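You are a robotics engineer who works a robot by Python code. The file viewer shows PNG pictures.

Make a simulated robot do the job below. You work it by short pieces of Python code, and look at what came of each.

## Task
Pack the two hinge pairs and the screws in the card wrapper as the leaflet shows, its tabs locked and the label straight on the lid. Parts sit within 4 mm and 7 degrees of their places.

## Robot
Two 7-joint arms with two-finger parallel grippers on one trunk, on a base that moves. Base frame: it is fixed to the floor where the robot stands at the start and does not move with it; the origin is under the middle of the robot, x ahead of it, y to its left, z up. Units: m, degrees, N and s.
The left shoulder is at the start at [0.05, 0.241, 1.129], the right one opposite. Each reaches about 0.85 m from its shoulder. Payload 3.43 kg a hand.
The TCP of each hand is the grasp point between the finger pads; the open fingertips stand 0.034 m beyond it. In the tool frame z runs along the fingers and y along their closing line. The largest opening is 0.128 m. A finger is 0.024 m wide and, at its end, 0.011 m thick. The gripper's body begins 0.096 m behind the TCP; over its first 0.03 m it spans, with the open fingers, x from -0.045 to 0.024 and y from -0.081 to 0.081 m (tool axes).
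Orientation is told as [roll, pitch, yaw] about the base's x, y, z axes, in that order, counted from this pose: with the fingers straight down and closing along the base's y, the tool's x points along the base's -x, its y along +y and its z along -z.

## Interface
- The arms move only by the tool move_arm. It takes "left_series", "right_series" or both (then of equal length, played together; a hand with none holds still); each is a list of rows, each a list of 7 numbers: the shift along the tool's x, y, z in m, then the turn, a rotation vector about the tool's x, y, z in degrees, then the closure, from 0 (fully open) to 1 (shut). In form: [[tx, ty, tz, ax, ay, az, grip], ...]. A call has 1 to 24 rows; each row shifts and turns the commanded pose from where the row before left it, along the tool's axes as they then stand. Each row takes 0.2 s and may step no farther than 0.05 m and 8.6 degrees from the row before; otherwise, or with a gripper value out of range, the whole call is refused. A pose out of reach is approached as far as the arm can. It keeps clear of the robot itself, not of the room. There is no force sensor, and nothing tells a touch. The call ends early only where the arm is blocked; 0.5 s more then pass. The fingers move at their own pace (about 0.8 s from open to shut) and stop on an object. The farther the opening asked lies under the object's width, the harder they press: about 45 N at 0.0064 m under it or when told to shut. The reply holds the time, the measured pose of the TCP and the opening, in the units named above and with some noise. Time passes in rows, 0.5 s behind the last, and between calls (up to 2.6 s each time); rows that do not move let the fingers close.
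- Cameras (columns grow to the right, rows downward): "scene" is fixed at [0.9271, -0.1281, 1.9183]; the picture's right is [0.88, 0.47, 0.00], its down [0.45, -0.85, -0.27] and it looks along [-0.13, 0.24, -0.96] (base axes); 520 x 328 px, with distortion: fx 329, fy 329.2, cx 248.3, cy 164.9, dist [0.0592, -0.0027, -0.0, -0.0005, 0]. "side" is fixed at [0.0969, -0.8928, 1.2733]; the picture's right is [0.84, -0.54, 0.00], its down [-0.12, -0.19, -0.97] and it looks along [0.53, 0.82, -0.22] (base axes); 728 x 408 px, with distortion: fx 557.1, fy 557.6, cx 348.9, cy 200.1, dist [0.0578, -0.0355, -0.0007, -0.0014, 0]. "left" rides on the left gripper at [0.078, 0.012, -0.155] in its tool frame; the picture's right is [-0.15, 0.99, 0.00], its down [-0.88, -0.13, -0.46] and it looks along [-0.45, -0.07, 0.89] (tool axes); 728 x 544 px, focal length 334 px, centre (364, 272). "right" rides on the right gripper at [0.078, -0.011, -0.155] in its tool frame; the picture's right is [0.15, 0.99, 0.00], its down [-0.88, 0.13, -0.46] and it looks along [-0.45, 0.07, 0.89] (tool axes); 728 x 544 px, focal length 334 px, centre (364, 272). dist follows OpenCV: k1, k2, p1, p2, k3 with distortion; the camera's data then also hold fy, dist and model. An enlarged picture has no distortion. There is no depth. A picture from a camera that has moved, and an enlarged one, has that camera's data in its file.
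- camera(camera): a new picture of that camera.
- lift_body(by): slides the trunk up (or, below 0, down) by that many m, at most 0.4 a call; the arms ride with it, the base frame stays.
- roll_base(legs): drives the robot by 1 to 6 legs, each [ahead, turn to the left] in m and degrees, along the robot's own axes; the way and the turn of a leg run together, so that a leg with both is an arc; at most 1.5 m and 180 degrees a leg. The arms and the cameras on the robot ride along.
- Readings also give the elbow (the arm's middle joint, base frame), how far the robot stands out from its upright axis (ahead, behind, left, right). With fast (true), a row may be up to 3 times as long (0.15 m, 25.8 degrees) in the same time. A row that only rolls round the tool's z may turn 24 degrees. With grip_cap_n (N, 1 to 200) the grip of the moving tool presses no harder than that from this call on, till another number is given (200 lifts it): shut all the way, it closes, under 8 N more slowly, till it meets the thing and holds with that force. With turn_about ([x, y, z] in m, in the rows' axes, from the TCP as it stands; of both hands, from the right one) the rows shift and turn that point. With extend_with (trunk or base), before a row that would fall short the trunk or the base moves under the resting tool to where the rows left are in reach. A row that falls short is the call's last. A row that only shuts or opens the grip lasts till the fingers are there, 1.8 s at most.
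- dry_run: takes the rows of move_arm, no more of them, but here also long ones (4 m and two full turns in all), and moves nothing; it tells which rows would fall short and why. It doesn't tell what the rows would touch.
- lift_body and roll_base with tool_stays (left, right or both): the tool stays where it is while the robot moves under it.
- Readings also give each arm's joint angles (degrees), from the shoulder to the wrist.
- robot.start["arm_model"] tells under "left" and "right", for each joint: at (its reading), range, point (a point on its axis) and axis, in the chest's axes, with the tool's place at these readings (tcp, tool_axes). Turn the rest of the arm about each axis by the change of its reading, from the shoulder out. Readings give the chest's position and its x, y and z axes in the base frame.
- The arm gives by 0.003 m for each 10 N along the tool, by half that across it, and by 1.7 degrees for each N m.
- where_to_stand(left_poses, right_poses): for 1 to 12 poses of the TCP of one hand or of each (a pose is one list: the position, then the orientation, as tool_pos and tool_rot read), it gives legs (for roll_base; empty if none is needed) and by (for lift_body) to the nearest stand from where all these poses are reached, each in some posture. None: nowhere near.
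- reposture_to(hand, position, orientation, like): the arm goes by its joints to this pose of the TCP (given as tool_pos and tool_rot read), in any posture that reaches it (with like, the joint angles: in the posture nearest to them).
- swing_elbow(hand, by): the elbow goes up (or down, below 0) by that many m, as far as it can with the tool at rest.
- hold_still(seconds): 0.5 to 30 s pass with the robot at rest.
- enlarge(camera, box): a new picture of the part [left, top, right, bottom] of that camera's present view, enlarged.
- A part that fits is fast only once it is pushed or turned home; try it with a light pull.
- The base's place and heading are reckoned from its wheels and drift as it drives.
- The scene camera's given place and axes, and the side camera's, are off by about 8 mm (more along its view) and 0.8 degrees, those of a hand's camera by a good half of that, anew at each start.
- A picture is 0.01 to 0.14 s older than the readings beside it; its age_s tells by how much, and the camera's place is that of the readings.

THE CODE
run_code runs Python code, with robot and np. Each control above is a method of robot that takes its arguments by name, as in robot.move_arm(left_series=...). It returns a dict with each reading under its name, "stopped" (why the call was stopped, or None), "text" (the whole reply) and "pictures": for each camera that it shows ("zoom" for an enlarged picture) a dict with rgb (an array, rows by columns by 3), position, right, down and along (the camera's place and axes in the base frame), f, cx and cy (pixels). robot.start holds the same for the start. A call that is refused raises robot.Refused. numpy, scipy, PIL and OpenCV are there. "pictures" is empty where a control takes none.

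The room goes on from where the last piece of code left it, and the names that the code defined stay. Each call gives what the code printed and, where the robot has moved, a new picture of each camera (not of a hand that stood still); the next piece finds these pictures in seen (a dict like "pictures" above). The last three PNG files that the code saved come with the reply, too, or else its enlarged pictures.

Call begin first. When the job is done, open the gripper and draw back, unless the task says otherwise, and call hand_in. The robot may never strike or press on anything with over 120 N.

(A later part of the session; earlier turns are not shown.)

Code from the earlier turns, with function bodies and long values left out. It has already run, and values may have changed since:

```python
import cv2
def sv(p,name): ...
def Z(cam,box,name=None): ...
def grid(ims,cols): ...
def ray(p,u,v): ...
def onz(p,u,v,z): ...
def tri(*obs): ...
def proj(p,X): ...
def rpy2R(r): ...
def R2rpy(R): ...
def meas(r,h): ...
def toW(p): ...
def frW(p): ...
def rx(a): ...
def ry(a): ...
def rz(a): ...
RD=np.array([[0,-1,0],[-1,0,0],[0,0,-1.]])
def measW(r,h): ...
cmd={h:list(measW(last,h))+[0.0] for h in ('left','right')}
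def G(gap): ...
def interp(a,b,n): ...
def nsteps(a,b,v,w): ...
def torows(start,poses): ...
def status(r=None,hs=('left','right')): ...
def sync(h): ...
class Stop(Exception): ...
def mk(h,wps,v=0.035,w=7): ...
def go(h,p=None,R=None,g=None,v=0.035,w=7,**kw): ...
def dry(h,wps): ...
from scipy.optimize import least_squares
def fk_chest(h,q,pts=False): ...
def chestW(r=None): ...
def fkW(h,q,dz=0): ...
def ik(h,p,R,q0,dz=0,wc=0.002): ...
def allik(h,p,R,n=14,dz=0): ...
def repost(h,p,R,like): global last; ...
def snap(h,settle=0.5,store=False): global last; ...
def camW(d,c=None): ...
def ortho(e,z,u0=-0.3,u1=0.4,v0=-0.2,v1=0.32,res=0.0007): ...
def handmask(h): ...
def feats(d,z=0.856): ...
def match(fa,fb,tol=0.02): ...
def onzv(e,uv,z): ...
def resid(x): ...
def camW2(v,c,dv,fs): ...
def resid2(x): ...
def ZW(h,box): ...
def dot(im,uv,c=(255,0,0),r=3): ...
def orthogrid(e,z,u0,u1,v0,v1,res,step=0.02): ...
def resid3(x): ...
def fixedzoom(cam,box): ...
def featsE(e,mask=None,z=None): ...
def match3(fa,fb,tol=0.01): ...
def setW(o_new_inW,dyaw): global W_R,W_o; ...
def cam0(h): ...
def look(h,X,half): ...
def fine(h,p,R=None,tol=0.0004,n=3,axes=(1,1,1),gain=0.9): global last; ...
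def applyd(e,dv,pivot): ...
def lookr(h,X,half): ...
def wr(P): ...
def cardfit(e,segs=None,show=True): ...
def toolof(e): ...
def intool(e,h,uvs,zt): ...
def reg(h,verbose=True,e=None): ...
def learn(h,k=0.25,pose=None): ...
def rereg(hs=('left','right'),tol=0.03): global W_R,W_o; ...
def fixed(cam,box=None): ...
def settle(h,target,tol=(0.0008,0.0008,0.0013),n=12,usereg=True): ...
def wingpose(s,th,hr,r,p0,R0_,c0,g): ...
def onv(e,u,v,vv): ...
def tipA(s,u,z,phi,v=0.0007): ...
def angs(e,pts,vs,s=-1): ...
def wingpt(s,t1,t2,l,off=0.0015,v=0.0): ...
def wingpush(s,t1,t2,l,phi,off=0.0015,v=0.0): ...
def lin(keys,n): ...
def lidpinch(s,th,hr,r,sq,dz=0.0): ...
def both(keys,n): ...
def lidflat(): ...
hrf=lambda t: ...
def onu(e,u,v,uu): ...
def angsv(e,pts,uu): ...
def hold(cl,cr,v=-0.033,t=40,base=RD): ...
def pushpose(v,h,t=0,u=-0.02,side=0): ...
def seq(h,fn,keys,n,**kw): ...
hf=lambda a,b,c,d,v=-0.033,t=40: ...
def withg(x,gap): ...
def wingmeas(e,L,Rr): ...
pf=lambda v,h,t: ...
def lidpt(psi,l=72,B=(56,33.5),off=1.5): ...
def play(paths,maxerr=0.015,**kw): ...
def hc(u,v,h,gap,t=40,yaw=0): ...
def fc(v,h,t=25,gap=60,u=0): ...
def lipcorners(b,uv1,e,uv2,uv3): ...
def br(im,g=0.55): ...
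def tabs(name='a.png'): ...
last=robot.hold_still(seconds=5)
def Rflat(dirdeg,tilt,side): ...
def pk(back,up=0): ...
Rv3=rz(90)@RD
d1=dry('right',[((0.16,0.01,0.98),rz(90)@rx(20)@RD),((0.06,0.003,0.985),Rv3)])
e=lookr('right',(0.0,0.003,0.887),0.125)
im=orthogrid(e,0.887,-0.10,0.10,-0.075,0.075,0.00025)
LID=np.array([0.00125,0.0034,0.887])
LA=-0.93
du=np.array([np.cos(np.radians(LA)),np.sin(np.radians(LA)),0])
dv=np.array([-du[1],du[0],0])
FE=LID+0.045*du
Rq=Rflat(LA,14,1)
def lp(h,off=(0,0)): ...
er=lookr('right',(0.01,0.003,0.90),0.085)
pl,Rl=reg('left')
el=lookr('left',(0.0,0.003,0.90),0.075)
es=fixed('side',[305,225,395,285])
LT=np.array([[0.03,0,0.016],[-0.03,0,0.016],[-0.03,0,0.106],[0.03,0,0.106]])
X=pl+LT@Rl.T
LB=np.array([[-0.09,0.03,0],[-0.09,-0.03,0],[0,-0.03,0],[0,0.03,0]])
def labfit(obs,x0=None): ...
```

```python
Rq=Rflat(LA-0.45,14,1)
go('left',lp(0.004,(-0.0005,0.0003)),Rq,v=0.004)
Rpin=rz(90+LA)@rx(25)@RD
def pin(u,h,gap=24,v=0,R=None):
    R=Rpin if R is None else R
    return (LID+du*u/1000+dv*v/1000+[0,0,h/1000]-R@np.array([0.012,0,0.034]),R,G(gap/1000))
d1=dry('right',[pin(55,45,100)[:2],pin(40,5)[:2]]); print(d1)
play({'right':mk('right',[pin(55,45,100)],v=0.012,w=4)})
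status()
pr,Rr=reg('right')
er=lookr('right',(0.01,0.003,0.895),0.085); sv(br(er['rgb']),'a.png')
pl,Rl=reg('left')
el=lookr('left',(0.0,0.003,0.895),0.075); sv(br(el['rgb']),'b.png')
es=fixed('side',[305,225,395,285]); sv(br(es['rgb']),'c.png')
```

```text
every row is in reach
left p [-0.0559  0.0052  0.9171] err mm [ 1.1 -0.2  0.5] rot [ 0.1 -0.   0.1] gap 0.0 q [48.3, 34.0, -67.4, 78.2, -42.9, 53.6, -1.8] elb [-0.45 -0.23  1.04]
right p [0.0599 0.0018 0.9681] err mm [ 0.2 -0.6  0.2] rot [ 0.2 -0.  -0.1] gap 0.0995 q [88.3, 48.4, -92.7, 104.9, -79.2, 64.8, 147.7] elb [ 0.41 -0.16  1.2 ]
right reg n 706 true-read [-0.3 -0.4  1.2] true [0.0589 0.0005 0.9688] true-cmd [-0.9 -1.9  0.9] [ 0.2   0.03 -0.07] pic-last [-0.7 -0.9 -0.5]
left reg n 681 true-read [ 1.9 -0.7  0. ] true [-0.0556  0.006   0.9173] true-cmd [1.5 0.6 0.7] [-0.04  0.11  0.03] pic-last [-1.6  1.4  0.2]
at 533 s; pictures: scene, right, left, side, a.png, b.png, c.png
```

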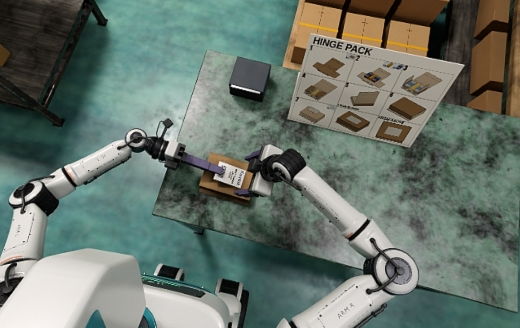

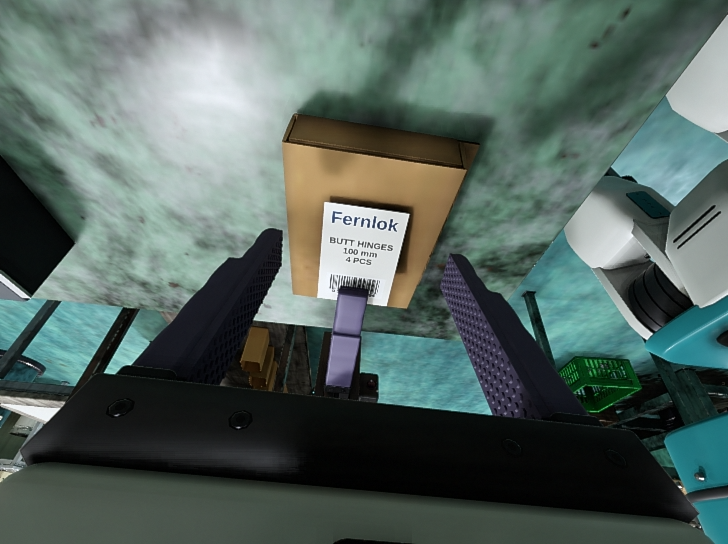

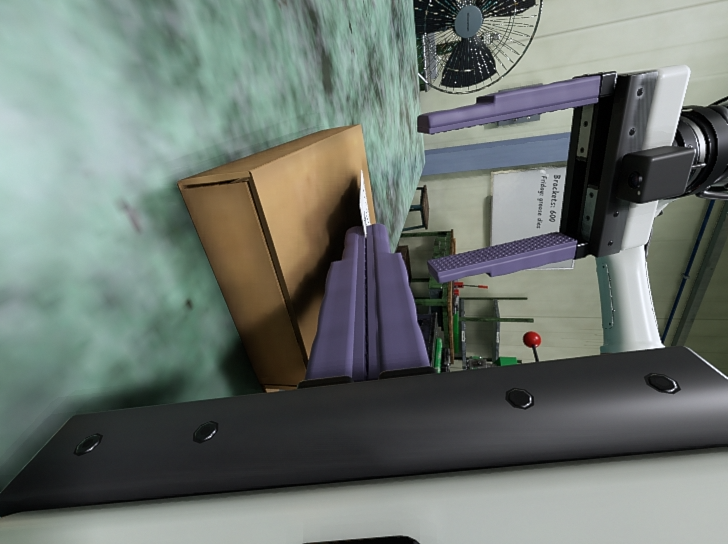

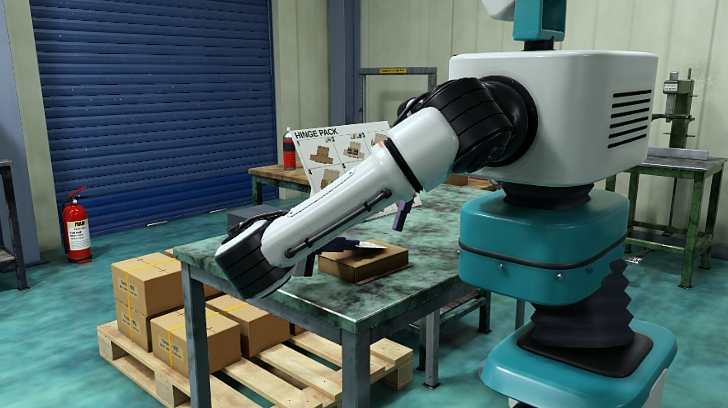

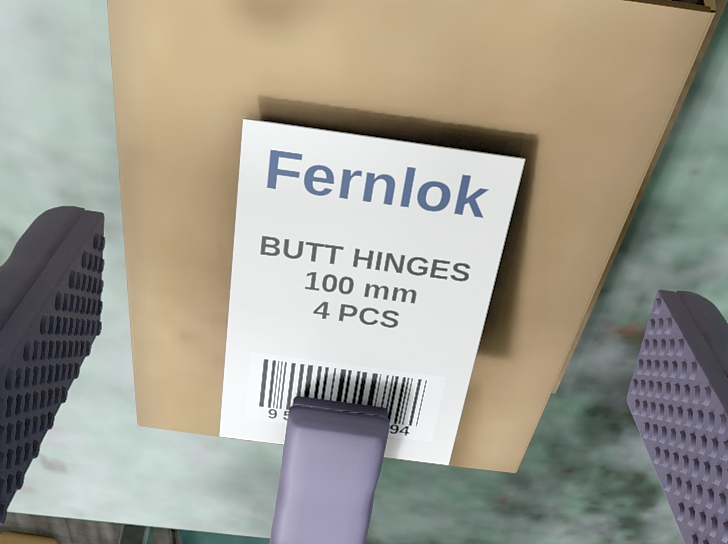

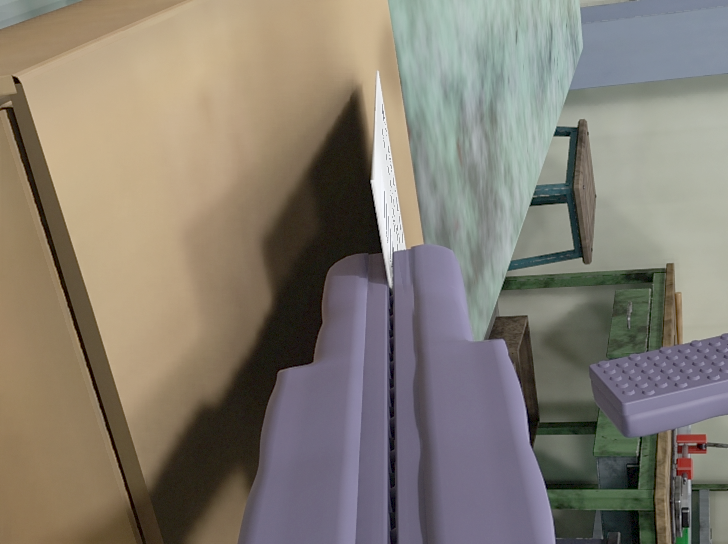

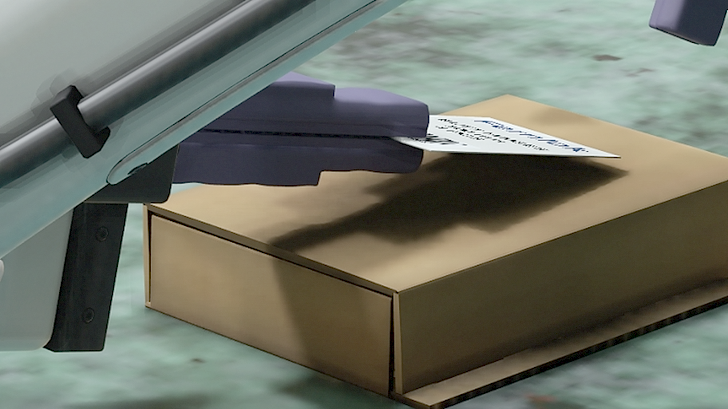

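```python
x=labfit([(er,0,(219,437),1),(er,1,(450,465),1),(er,2,(526,158),1),(er,3,(243,118),1),(el,0,(372,181),.7),(el,3,(378,69),.7),(es,2,(620,157),.5)])
for uv in [(137,426),(517,472),(713,12)]: print(np.round(onz(er,*uv,0.887)*1000,1))
print('shadow',np.round(onz(er,259,95,0.887)*1000,1),np.round(onz(er,539,134,0.887)*1000,1))
```

```text
far edge [ 46.9   2.7 891.9] minus target [0.7 0.  4.9] yaw,tilt,roll [-0.75 14.21 -0.1 ] res [ 1.2 -1.5 -0.9 -0.5 -1.4  0.6  0.1  0.3  1.4  0.1 -0.5  1.   0.6 -0.2 -0. ]
[-81.3  62.9 887. ]
[-81.8 -53.4 887. ]
[ 84.2 -55.4 887. ]
shadow [ 50.1  30.1 887. ] [ 49.6 -29.8 887. ]
at 533 s; pictures: none, as the robot has not moved
```

```python
go('left',lp(-0.0003,(-0.0009,0.0003)),Rq,v=0.0015)
status(hs=('left',))
pr,Rr=reg('right')
er=lookr('right',(0.01,0.003,0.895),0.085); sv(br(er['rgb']),'a.png')
pl,Rl=reg('left')
el=lookr('left',(0.0,0.003,0.895),0.075); sv(br(el['rgb']),'b.png')
es=fixed('side',[305,225,395,285]); sv(br(es['rgb']),'c.png')
```

```text
left p [-0.0556  0.0054  0.9126] err mm [ 1.9 -0.1  0.3] rot [ 0.1 -0.   0.1] gap 0.0 q [47.9, 33.6, -67.4, 77.4, -42.9, 53.8, -2.5] elb [-0.45 -0.24  1.03]
right reg n 754 true-read [-1.4 -0.3  0.6] true [ 0.0591 -0.0003  0.969 ] true-cmd [-0.6 -2.8  1.1] [ 0.22 -0.04 -0.03] pic-last [-0.2 -2.4 -0.3]
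left reg n 681 true-read [ 1.4 -0.2 -0.1] true [-0.0553  0.0059  0.9127] true-cmd [2.2 0.5 0.3] [-0.01  0.1   0.04] pic-last [-1.   0.8  0.1]
at 534 s; pictures: scene, left, side, a.png, b.png, c.png
```

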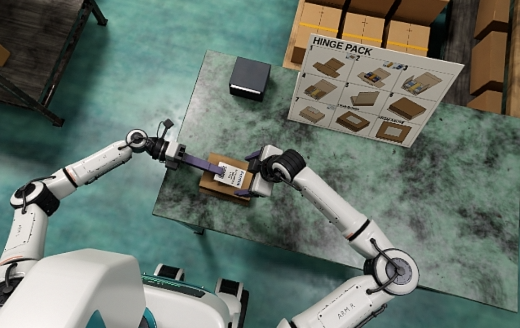

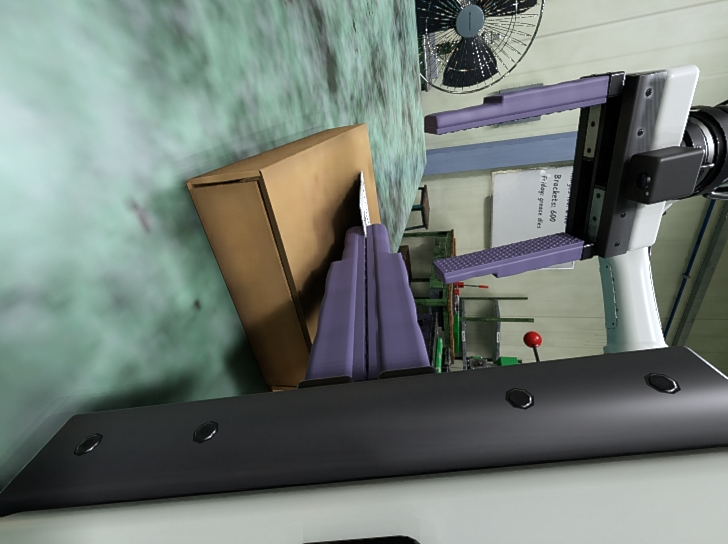

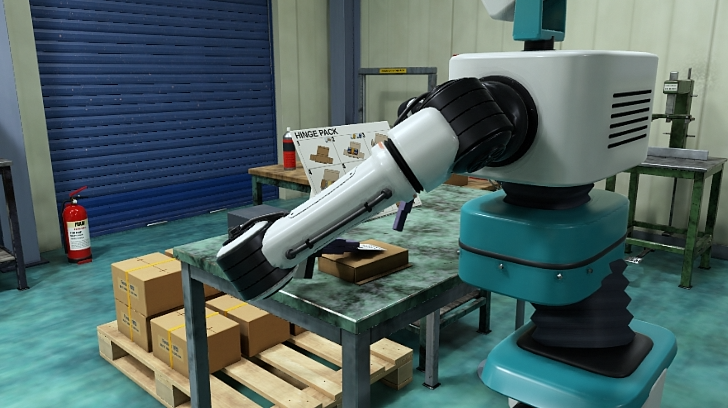

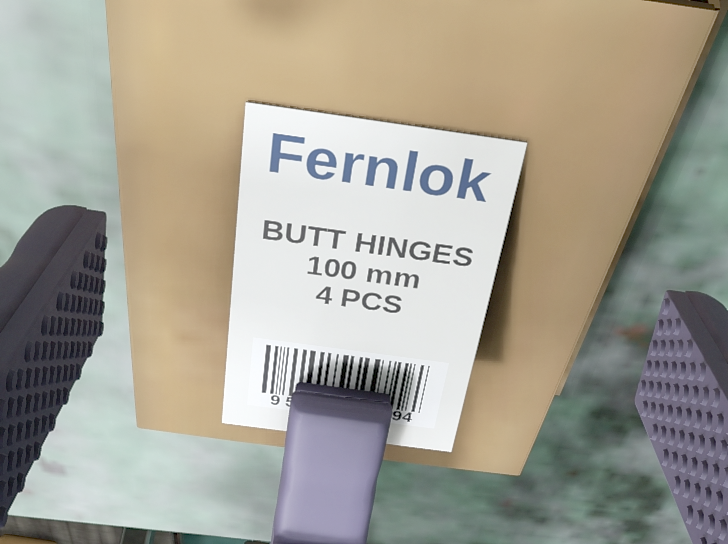

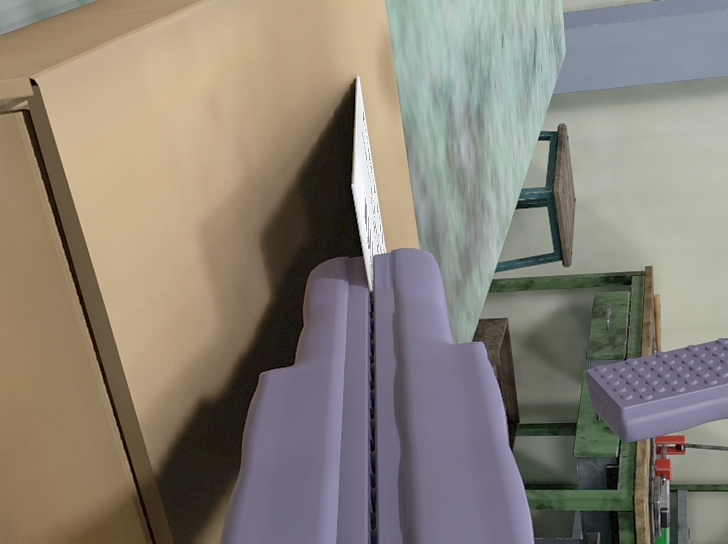

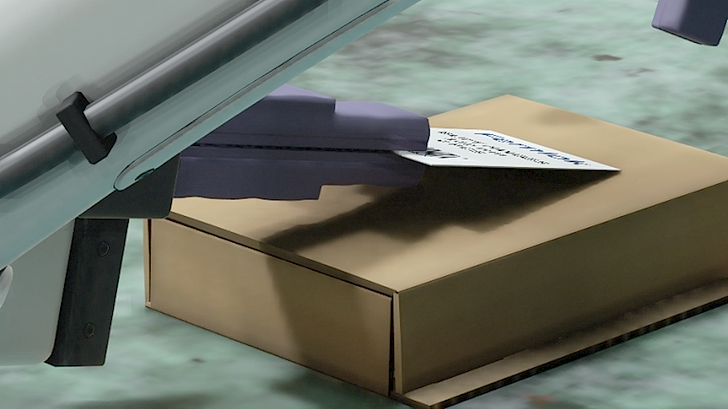

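```python
for uv in [(246,100),(527,141),(137,428),(521,475),(718,9)]: print(np.round(onz(er,*uv,0.8873)*1000,1))
play({'right':mk('right',[pin(47,25,24,1.5)],v=0.01)})
play({'right':mk('right',[pin(40.5,7,24,1.5)],v=0.005)+[pin(40.5,7,24,1.5)]*2})
status()
pr,Rr=reg('right'); print('corner',np.round((pr+Rr@np.array([0.012,0,0.034])-LID)*1000,1))
er=lookr('right',(0.03,0.003,0.895),0.06); sv(br(er['rgb']),'a.png')
el=lookr('left',(0.03,0.003,0.895),0.05); sv(br(el['rgb']),'b.png')
es=fixed('side',[340,225,400,265]); sv(br(es['rgb']),'c.png')
```

```text
[ 48.1  32.7 887.3]
[ 47.1 -27.2 887.3]
[-80.9  62.7 887.3]
[-81.6 -53.5 887.3]
[ 84.5 -55.4 887.3]
left p [-0.0557  0.0053  0.9125] err mm [ 1.7 -0.2  0.2] rot [ 0.2  0.2 -0. ] gap 0.0 q [47.9, 33.6, -67.4, 77.4, -42.9, 53.8, -2.5] elb [-0.45 -0.24  1.03]
right p [0.046  0.0048 0.9291] err mm [ 0.8  0.6 -0.8] rot [-0.  -0.1  0.1] gap 0.0246 q [84.4, 45.3, -94.5, 102.6, -82.8, 60.9, 148.1] elb [ 0.39 -0.15  1.18]
right reg n 1200 true-read [-1.5 -0.8  0.5] true [0.0447 0.0029 0.9303] true-cmd [-0.6 -1.3  0.4] [ 0.1  -0.05  0.03] pic-last [ 0.2 -1.1  0.7]
corner [40.  -0.4  7.4]
at 537 s; pictures: scene, right, side, a.png, b.png, c.png
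```

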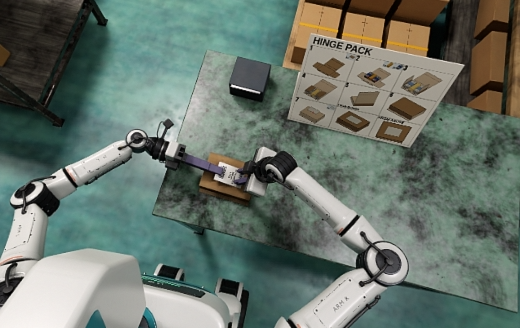

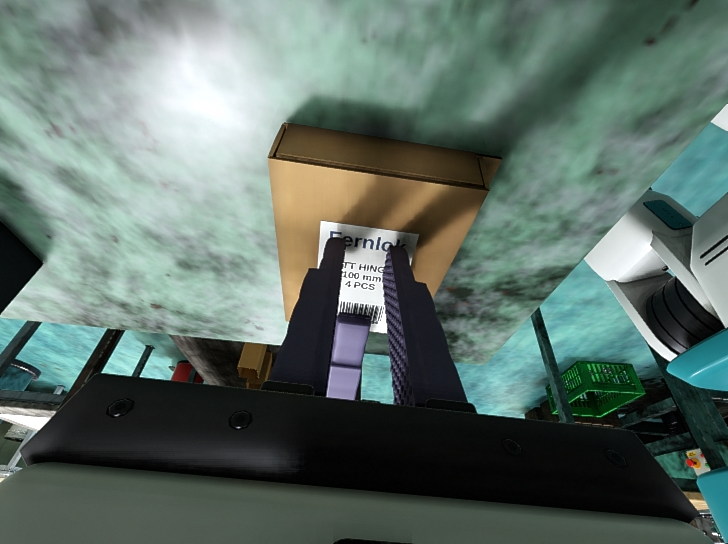

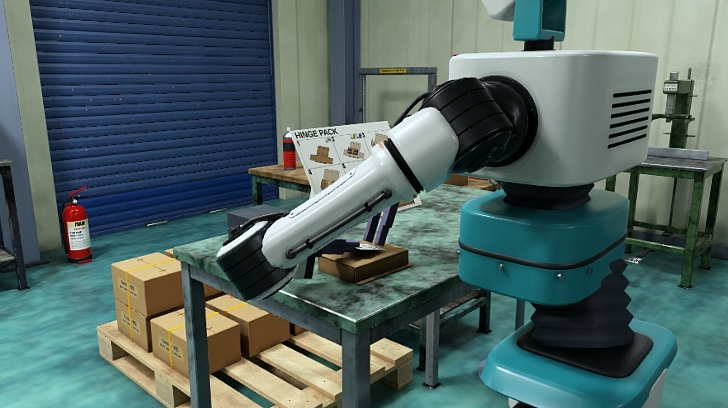

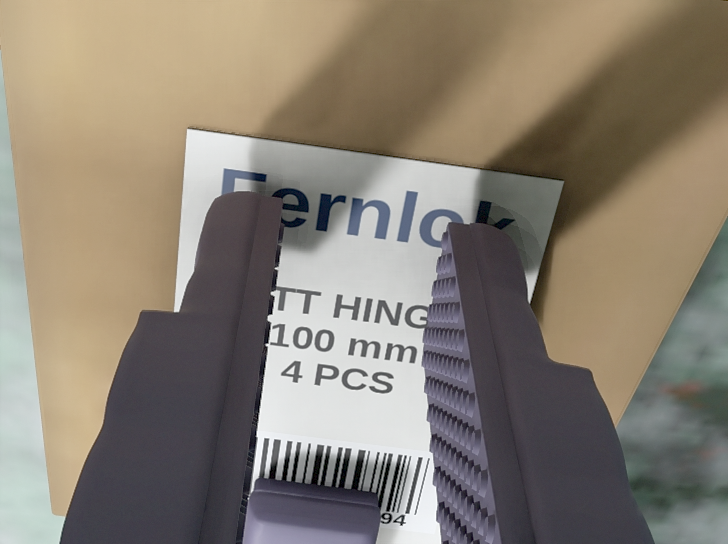

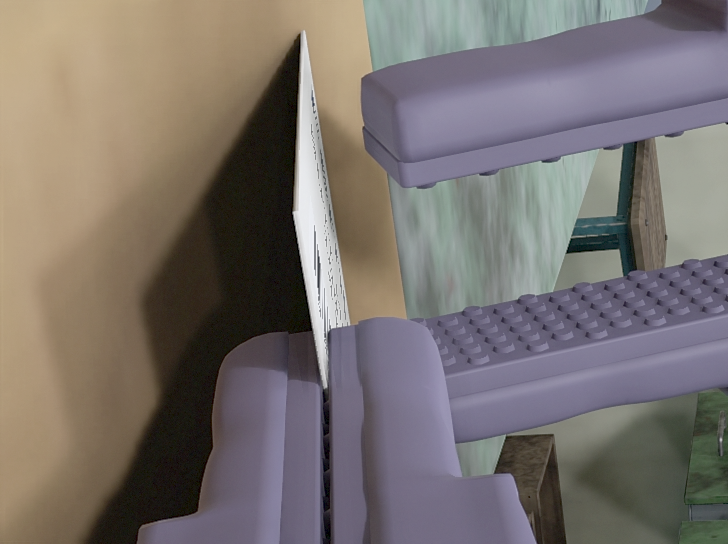

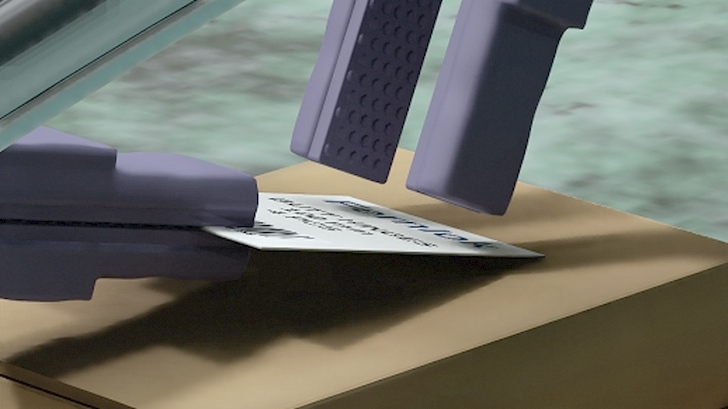

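```python
play({'right':mk('right',[pin(41.5,0.6,24,2)],v=0.0015)})
status()
pr,Rr=reg('right'); print('corner',np.round((pr+Rr@np.array([0.012,0,0.034])-LID)*1000,1))
er=lookr('right',(0.03,0.003,0.895),0.06); sv(br(er['rgb']),'a.png')
el=lookr('left',(0.03,0.003,0.895),0.04); sv(br(el['rgb']),'b.png')
es=fixed('side',[340,225,400,265]); sv(br(es['rgb']),'c.png')
```

```text
left p [-0.0556  0.0053  0.9126] err mm [ 1.8 -0.2  0.3] rot [ 0.2  0.2 -0. ] gap 0.0 q [47.9, 33.6, -67.4, 77.4, -42.9, 53.7, -2.5] elb [-0.45 -0.24  1.03]
right p [0.046  0.0045 0.9239] err mm [-0.3 -0.2  0.4] rot [ 0.2 -0.   0.1] gap 0.0247 q [83.7, 45.2, -94.7, 102.3, -83.3, 60.3, 147.8] elb [ 0.4  -0.16  1.18]
right reg n 1285 true-read [-1.1 -0.9  0.8] true [0.0447 0.0031 0.9242] true-cmd [-1.6 -1.6  0.7] [ 0.12 -0.04  0.04] pic-last [-0.2 -0.5 -0.5]
corner [40.  -0.2  1.3]
at 538 s; pictures: scene, right, side, a.png, b.png, c.png
```

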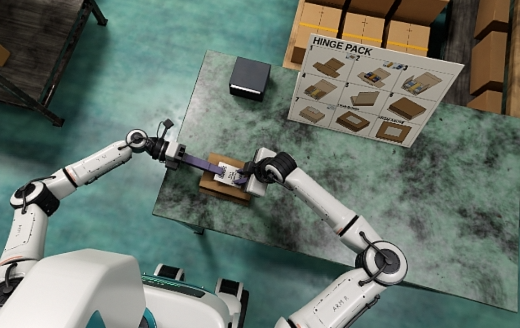

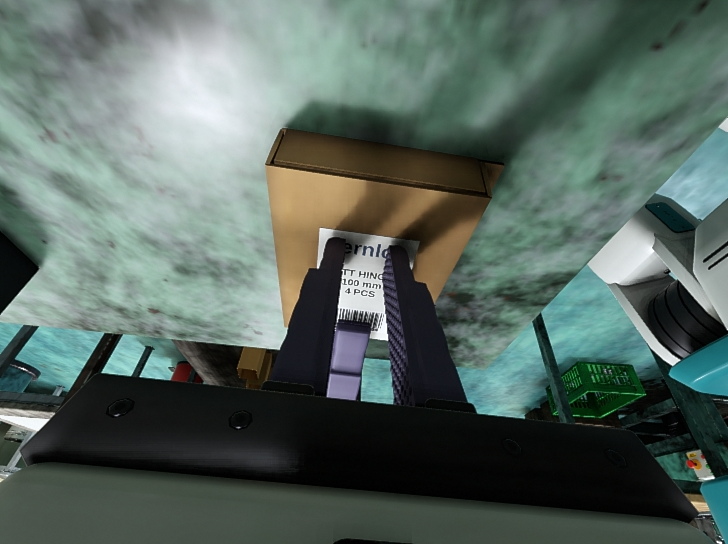

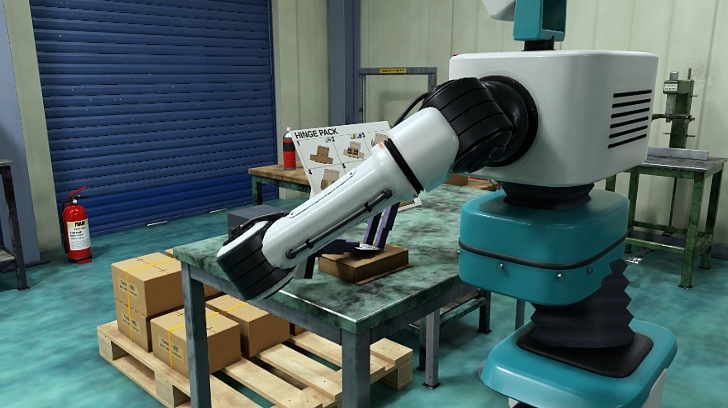

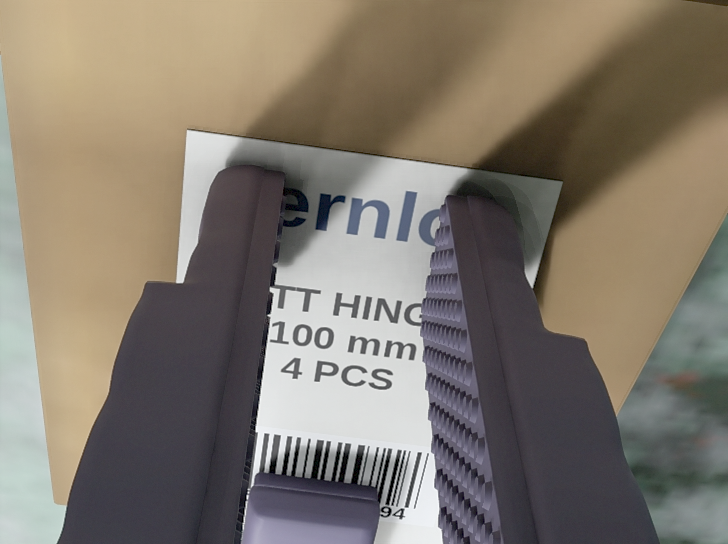

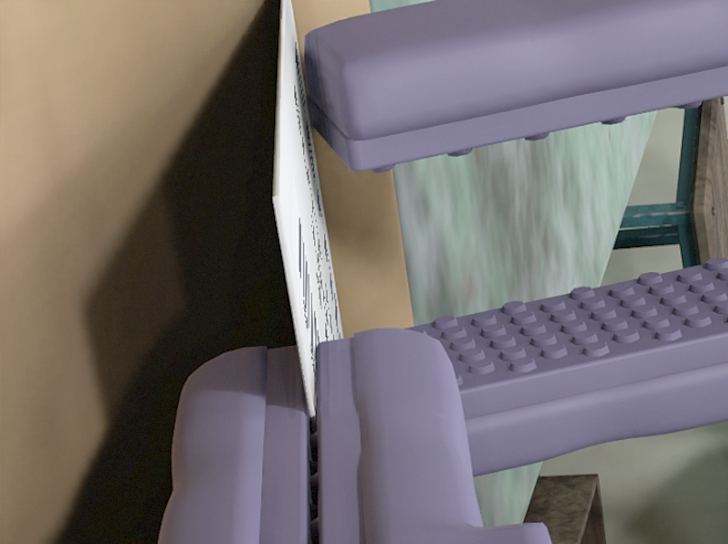

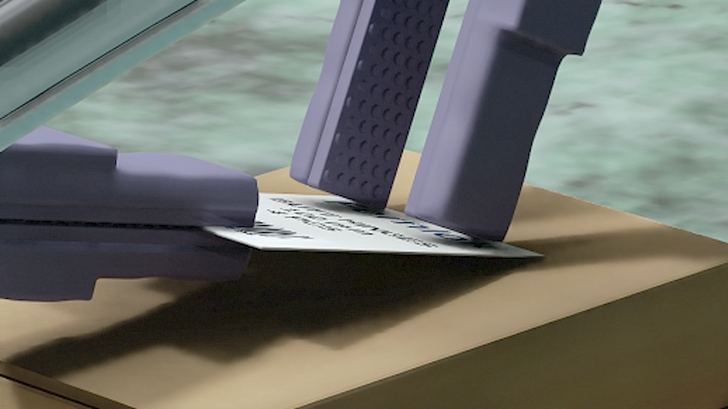

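```python
play({'right':mk('right',[pin(42.3,-1.0,24,2)],v=0.0008)})
status(hs=('right',))
pr,Rr=reg('right'); print('corner',np.round((pr+Rr@np.array([0.012,0,0.034])-LID)*1000,1))
er=lookr('right',(0.03,0.003,0.895),0.06); sv(br(er['rgb']),'a.png')
el=lookr('left',(0.03,0.003,0.895),0.04); sv(br(el['rgb']),'b.png')
es=fixed('side',[340,225,400,265]); sv(br(es['rgb']),'c.png')
```

```text
right p [0.046  0.0046 0.9237] err mm [-1.1 -0.1  1.8] rot [ 0.2 -0.   0.1] gap 0.0247 q [83.7, 45.2, -94.7, 102.3, -83.3, 60.2, 147.7] elb [ 0.4  -0.16  1.18]
right reg n 1260 true-read [-1.1 -0.9  0.8] true [0.0446 0.0031 0.9241] true-cmd [-2.4 -1.5  2.2] [0.18 0.   0.05] pic-last [-0.2 -0.6 -0.4]
corner [39.9 -0.1  1.2]
at 539 s; pictures: scene, side, a.png, b.png, c.png
```

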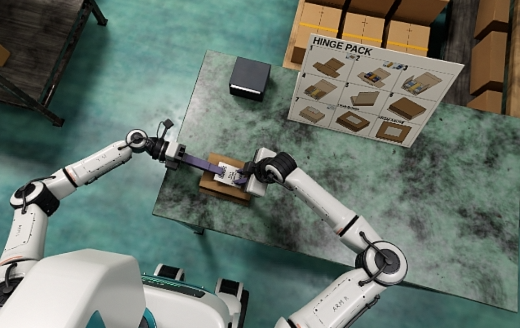

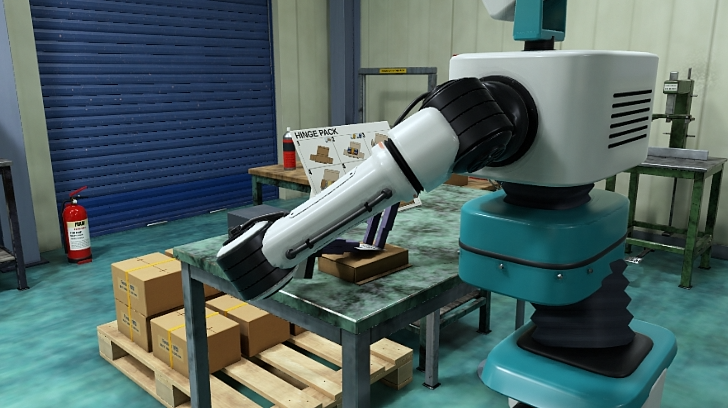

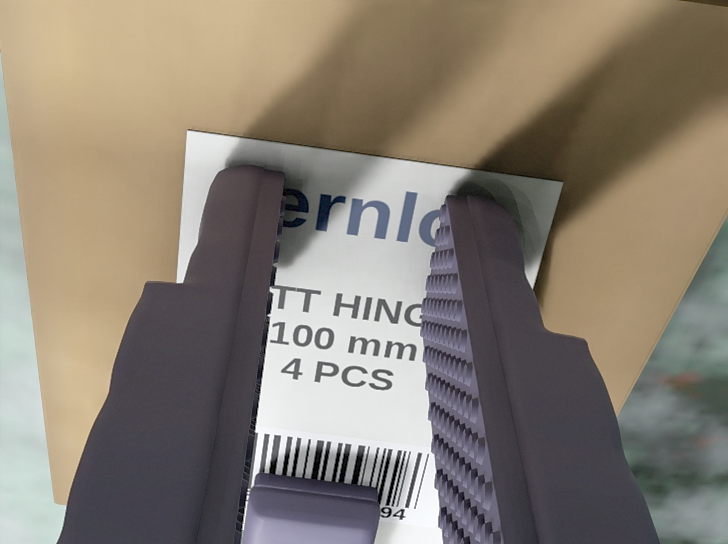

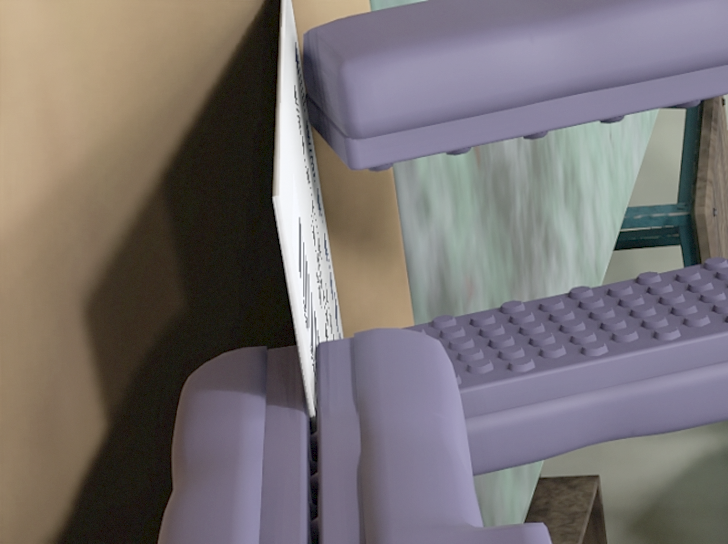

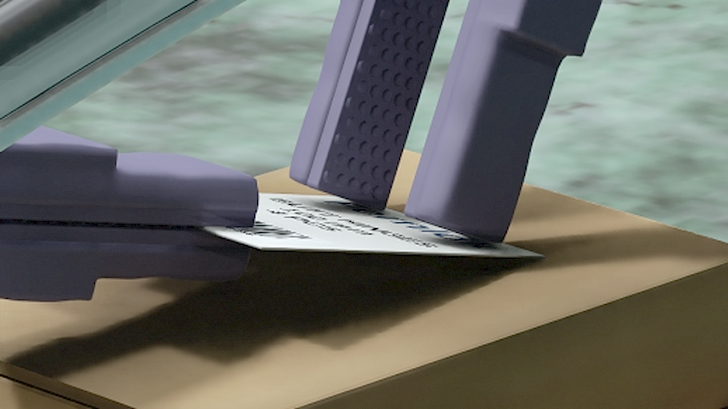

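```python
p,R,g=cmd['left']
play({'left':[(p,R,G(0.005))]*5}); print(last['left_finger_gap'])
status()
er=lookr('right',(0.01,0.003,0.895),0.075); sv(br(er['rgb']),'a.png')
el=lookr('left',(0.0,0.003,0.895),0.06); sv(br(el['rgb']),'b.png')
es=fixed('side',[325,225,395,270]); sv(br(es['rgb']),'c.png')
```

```text
0.0043
left p [-0.0558  0.005   0.9126] err mm [ 1.7 -0.5  0.3] rot [0.  0.3 0.2] gap 0.0043 q [47.9, 33.7, -67.4, 77.5, -42.9, 53.7, -2.5] elb [-0.45 -0.24  1.03]
right p [0.0461 0.0047 0.9235] err mm [-1.   0.   1.6] rot [0.1 0.1 0.1] gap 0.0247 q [83.6, 45.3, -94.7, 102.2, -83.2, 60.2, 147.5] elb [ 0.4  -0.16  1.18]
at 540 s; pictures: scene, left, side, a.png, b.png, c.png
```

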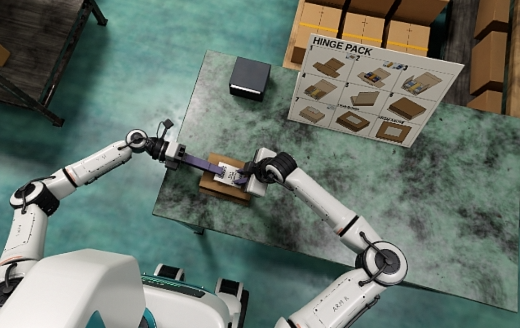

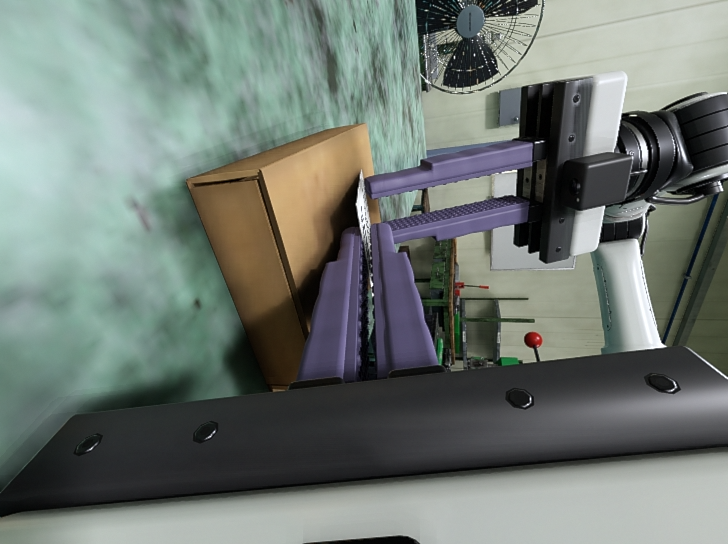

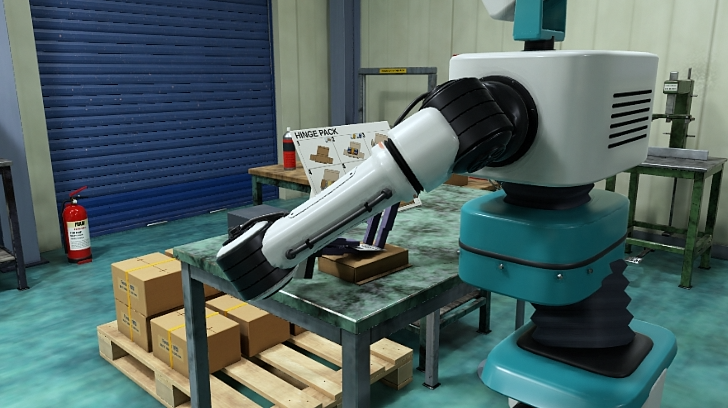

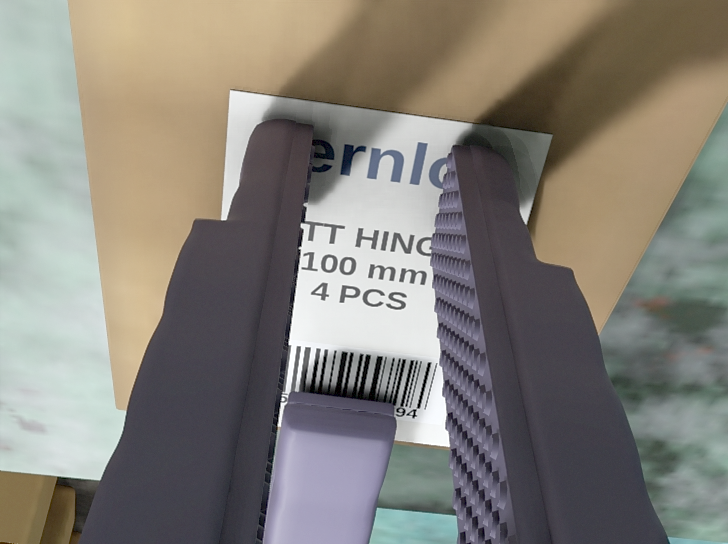

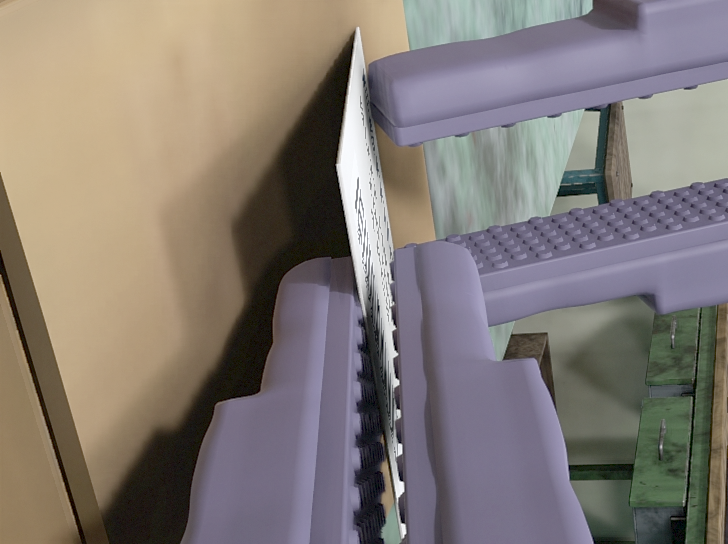

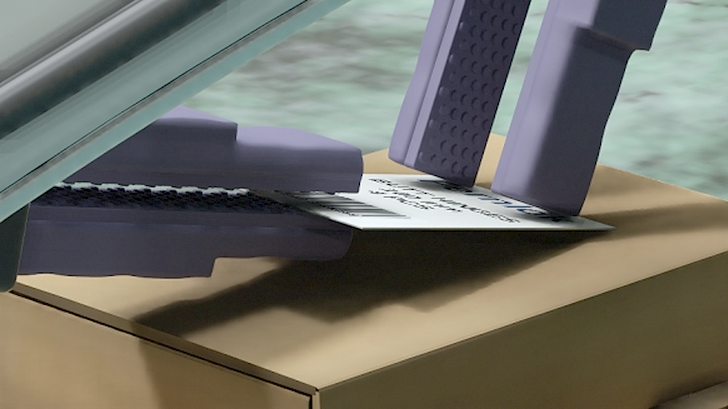

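```python
p,R,g=cmd['left']
dirn=-du*np.cos(np.radians(7))+np.array([0,0,np.sin(np.radians(7))])
go('left',p+dirn*0.028,v=0.002)
status()
er=lookr('right',(0.01,0.003,0.89),0.075); sv(br(er['rgb']),'a.png')
el=look('left',(0.0,0.003,0.89),0.07); sv(br(el['rgb']),'b.png')
es=fixed('side',[325,225,395,270]); sv(br(es['rgb']),'c.png')
```

```text
left p [-0.0834  0.0072  0.9172] err mm [1.9 1.3 1.4] rot [0.  0.3 0.2] gap 0.0043 q [47.7, 36.7, -66.1, 77.7, -41.6, 56.6, -3.4] elb [-0.46 -0.24  1.04]
right p [0.047  0.0049 0.9212] err mm [-0.1  0.3 -0.7] rot [ 0.1 -0.   0.2] gap 0.0247 q [83.6, 45.3, -94.8, 102.2, -83.3, 60.2, 147.6] elb [ 0.4  -0.16  1.18]
at 544 s; pictures: scene, left, side, a.png, b.png, c.png
```

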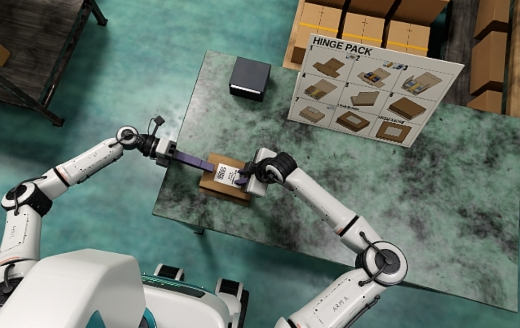

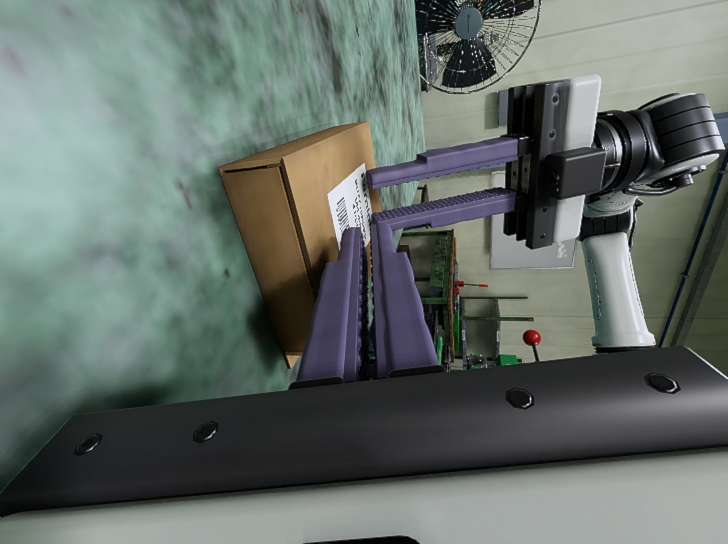

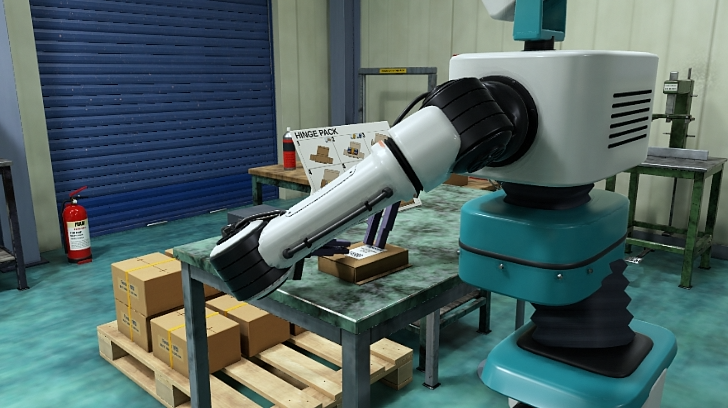

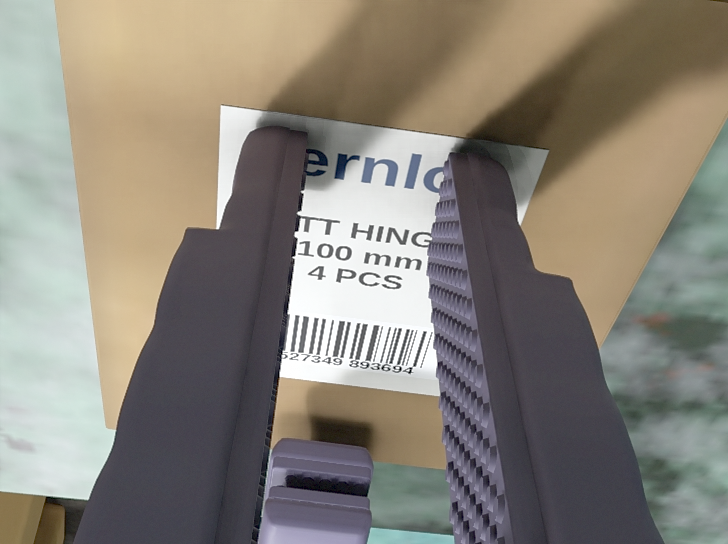

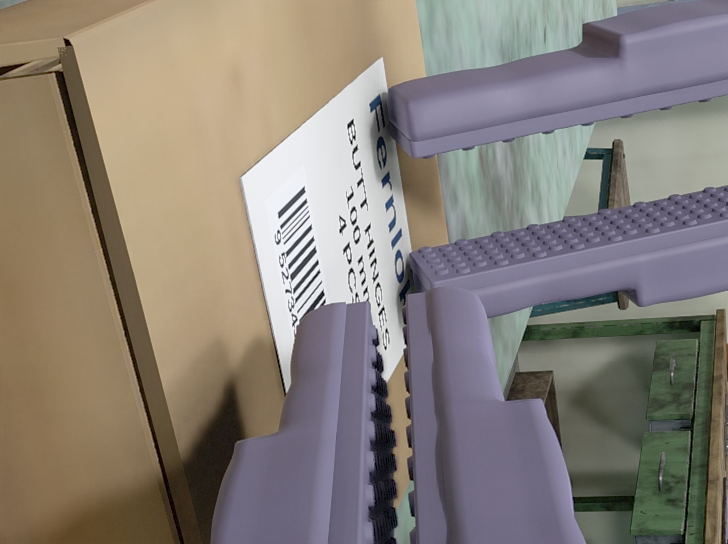

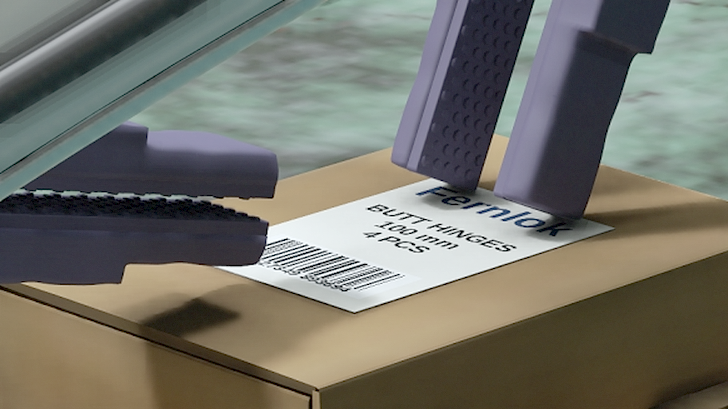

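```python
play({'right':mk('right',[pin(42.3,12,24,2)],v=0.004)})
go('left',(-0.15,0.005,0.965),v=0.02)
play({'right':mk('right',[((0.05,0.005,0.985),Rv3,0.0)],v=0.02,w=5)+[(np.array((0.05,0.005,0.985)),Rv3,0.0)]*2})
def topcheck(name='b.png'):
    pr,Rr=reg('right')
    e=lookr('right',(0.008,0.003,0.887),0.15)
    im,uv,us,vs=ortho(e,0.8873,-0.10,0.10,-0.075,0.075,0.00025)
    g=im.astype(float); m=((g.min(2)>170)&((g.max(2)-g.min(2))<32)).astype(np.uint8)
    m[:120]=0; m[-140:]=0; m[:,:150]=0; m[:,-150:]=0
    m=cv2.morphologyEx(m,cv2.MORPH_OPEN,np.ones((3,3),np.uint8))
    cs,_=cv2.findContours(m,cv2.RETR_EXTERNAL,cv2.CHAIN_APPROX_NONE); c=max(cs,key=cv2.contourArea)
    (cx,cy),(w,h),a=cv2.minAreaRect(c)
    print('label centre mm',round(-100+cx*.25,2),round(75-cy*.25,2),'size',round(w*.25,1),round(h*.25,1),'angle',round(a,2))
    sv(orthogrid(e,0.8873,-0.10,0.10,-0.075,0.075,0.00025),name); return e
e=topcheck()
```

```text
right reg n 2074 true-read [-1.7  0.  -0.4] true [0.0487 0.0033 0.985 ] true-cmd [-1.3 -1.7  0. ] [-0.05 -0.19 -0.08] pic-last [ 0.1 -1.2 -0. ]
label centre mm 1.76 3.52 size 90.3 60.2 angle 0.9
at 548 s; pictures: scene, right, left, side, b.png
```

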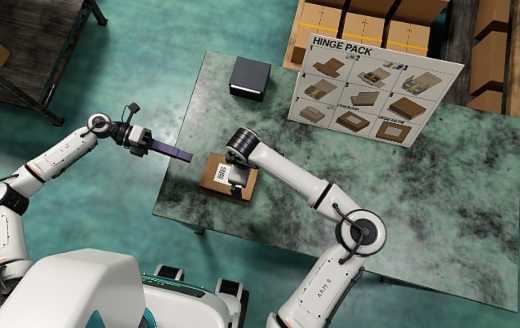

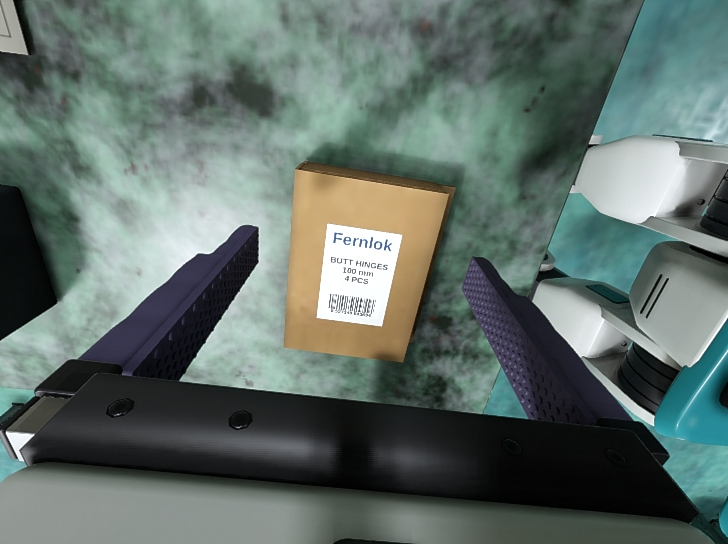

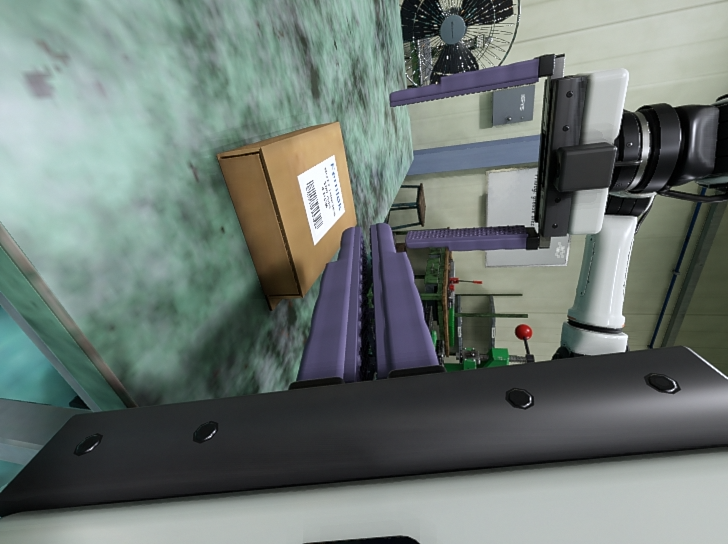

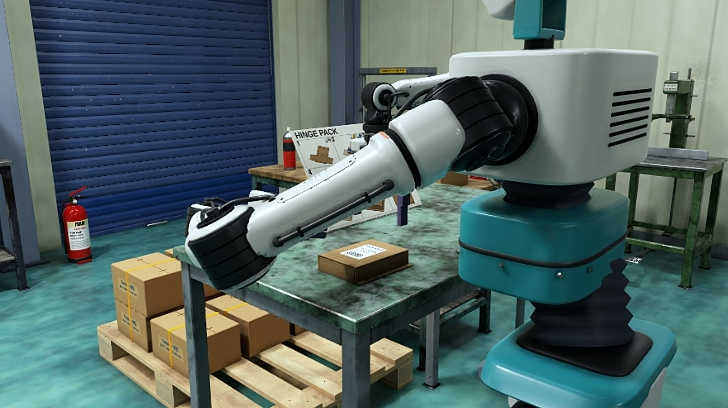

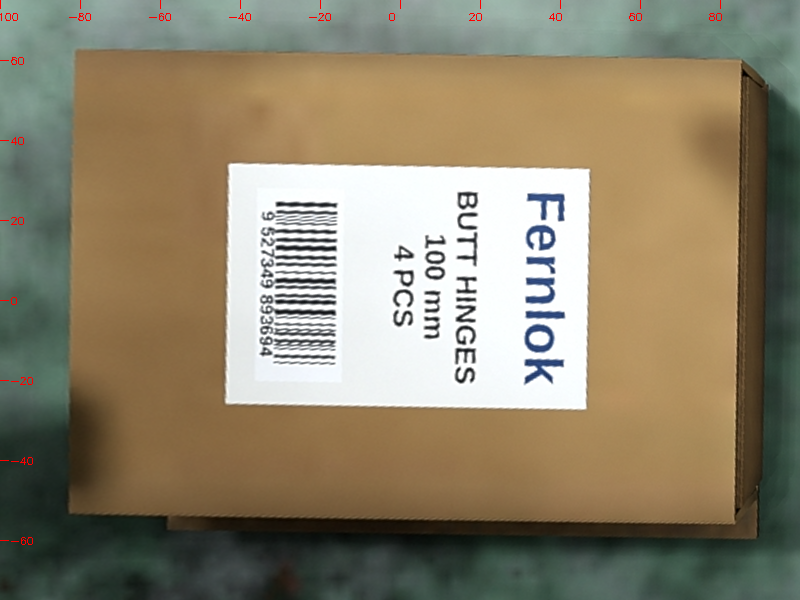

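```python
Rpr=rz(90+LA)@RD
def pr_(u,v,h,gap): return (LID+du*(u+1.3)/1000+dv*(v+1.7)/1000+[0,0,0.034+h/1000],Rpr,G(gap/1000))
print(dry('right',[pr_(0,0,15,2)[:2],pr_(-33,0,0,2)[:2]]))
play({'right':mk('right',[pr_(0,0,15,2)],v=0.015)+[pr_(0,0,15,2)]*3})
play({'right':mk('right',[pr_(0,0,3,2)],v=0.004)+mk('right',[pr_(0,0,3,2)],v=0.004)[-1:]})
status(hs=('right',))
play({'right':mk('right',[pr_(0,0,-3,2)],v=0.0012)+[pr_(0,0,-3,2)]*6})
status(hs=('right',))
pr,Rr=reg('right')
el=look('left',(0.0,0.003,0.89),0.11); sv(br(el['rgb']),'b.png')
es=fixed('side',[305,225,415,290]); sv(br(es['rgb']),'c.png')
```

```text
every row is in reach
right p [0.0017 0.0057 0.923 ] err mm [-0.8  0.6 -1. ] rot [-0.1  0.   0.1] gap 0.0 q [91.8, 20.8, -101.6, 90.8, -88.4, 79.1, 164.0] elb [ 0.28 -0.1   1.22]
right p [0.0009 0.0057 0.9204] err mm [-1.6  0.6  2.4] rot [0.  0.  0.1] gap 0.0 q [91.5, 20.7, -101.7, 90.7, -88.7, 78.8, 164.0] elb [ 0.28 -0.1   1.22]
right reg n 1009 true-read [-1.3 -0.  -0. ] true [0.0009 0.004  0.9205] true-cmd [-1.7 -1.1  2.5] [-0.    0.03  0.02] pic-last [ 1.2 -1.7  0.1]
at 553 s; pictures: scene, right, side, b.png, c.png
```

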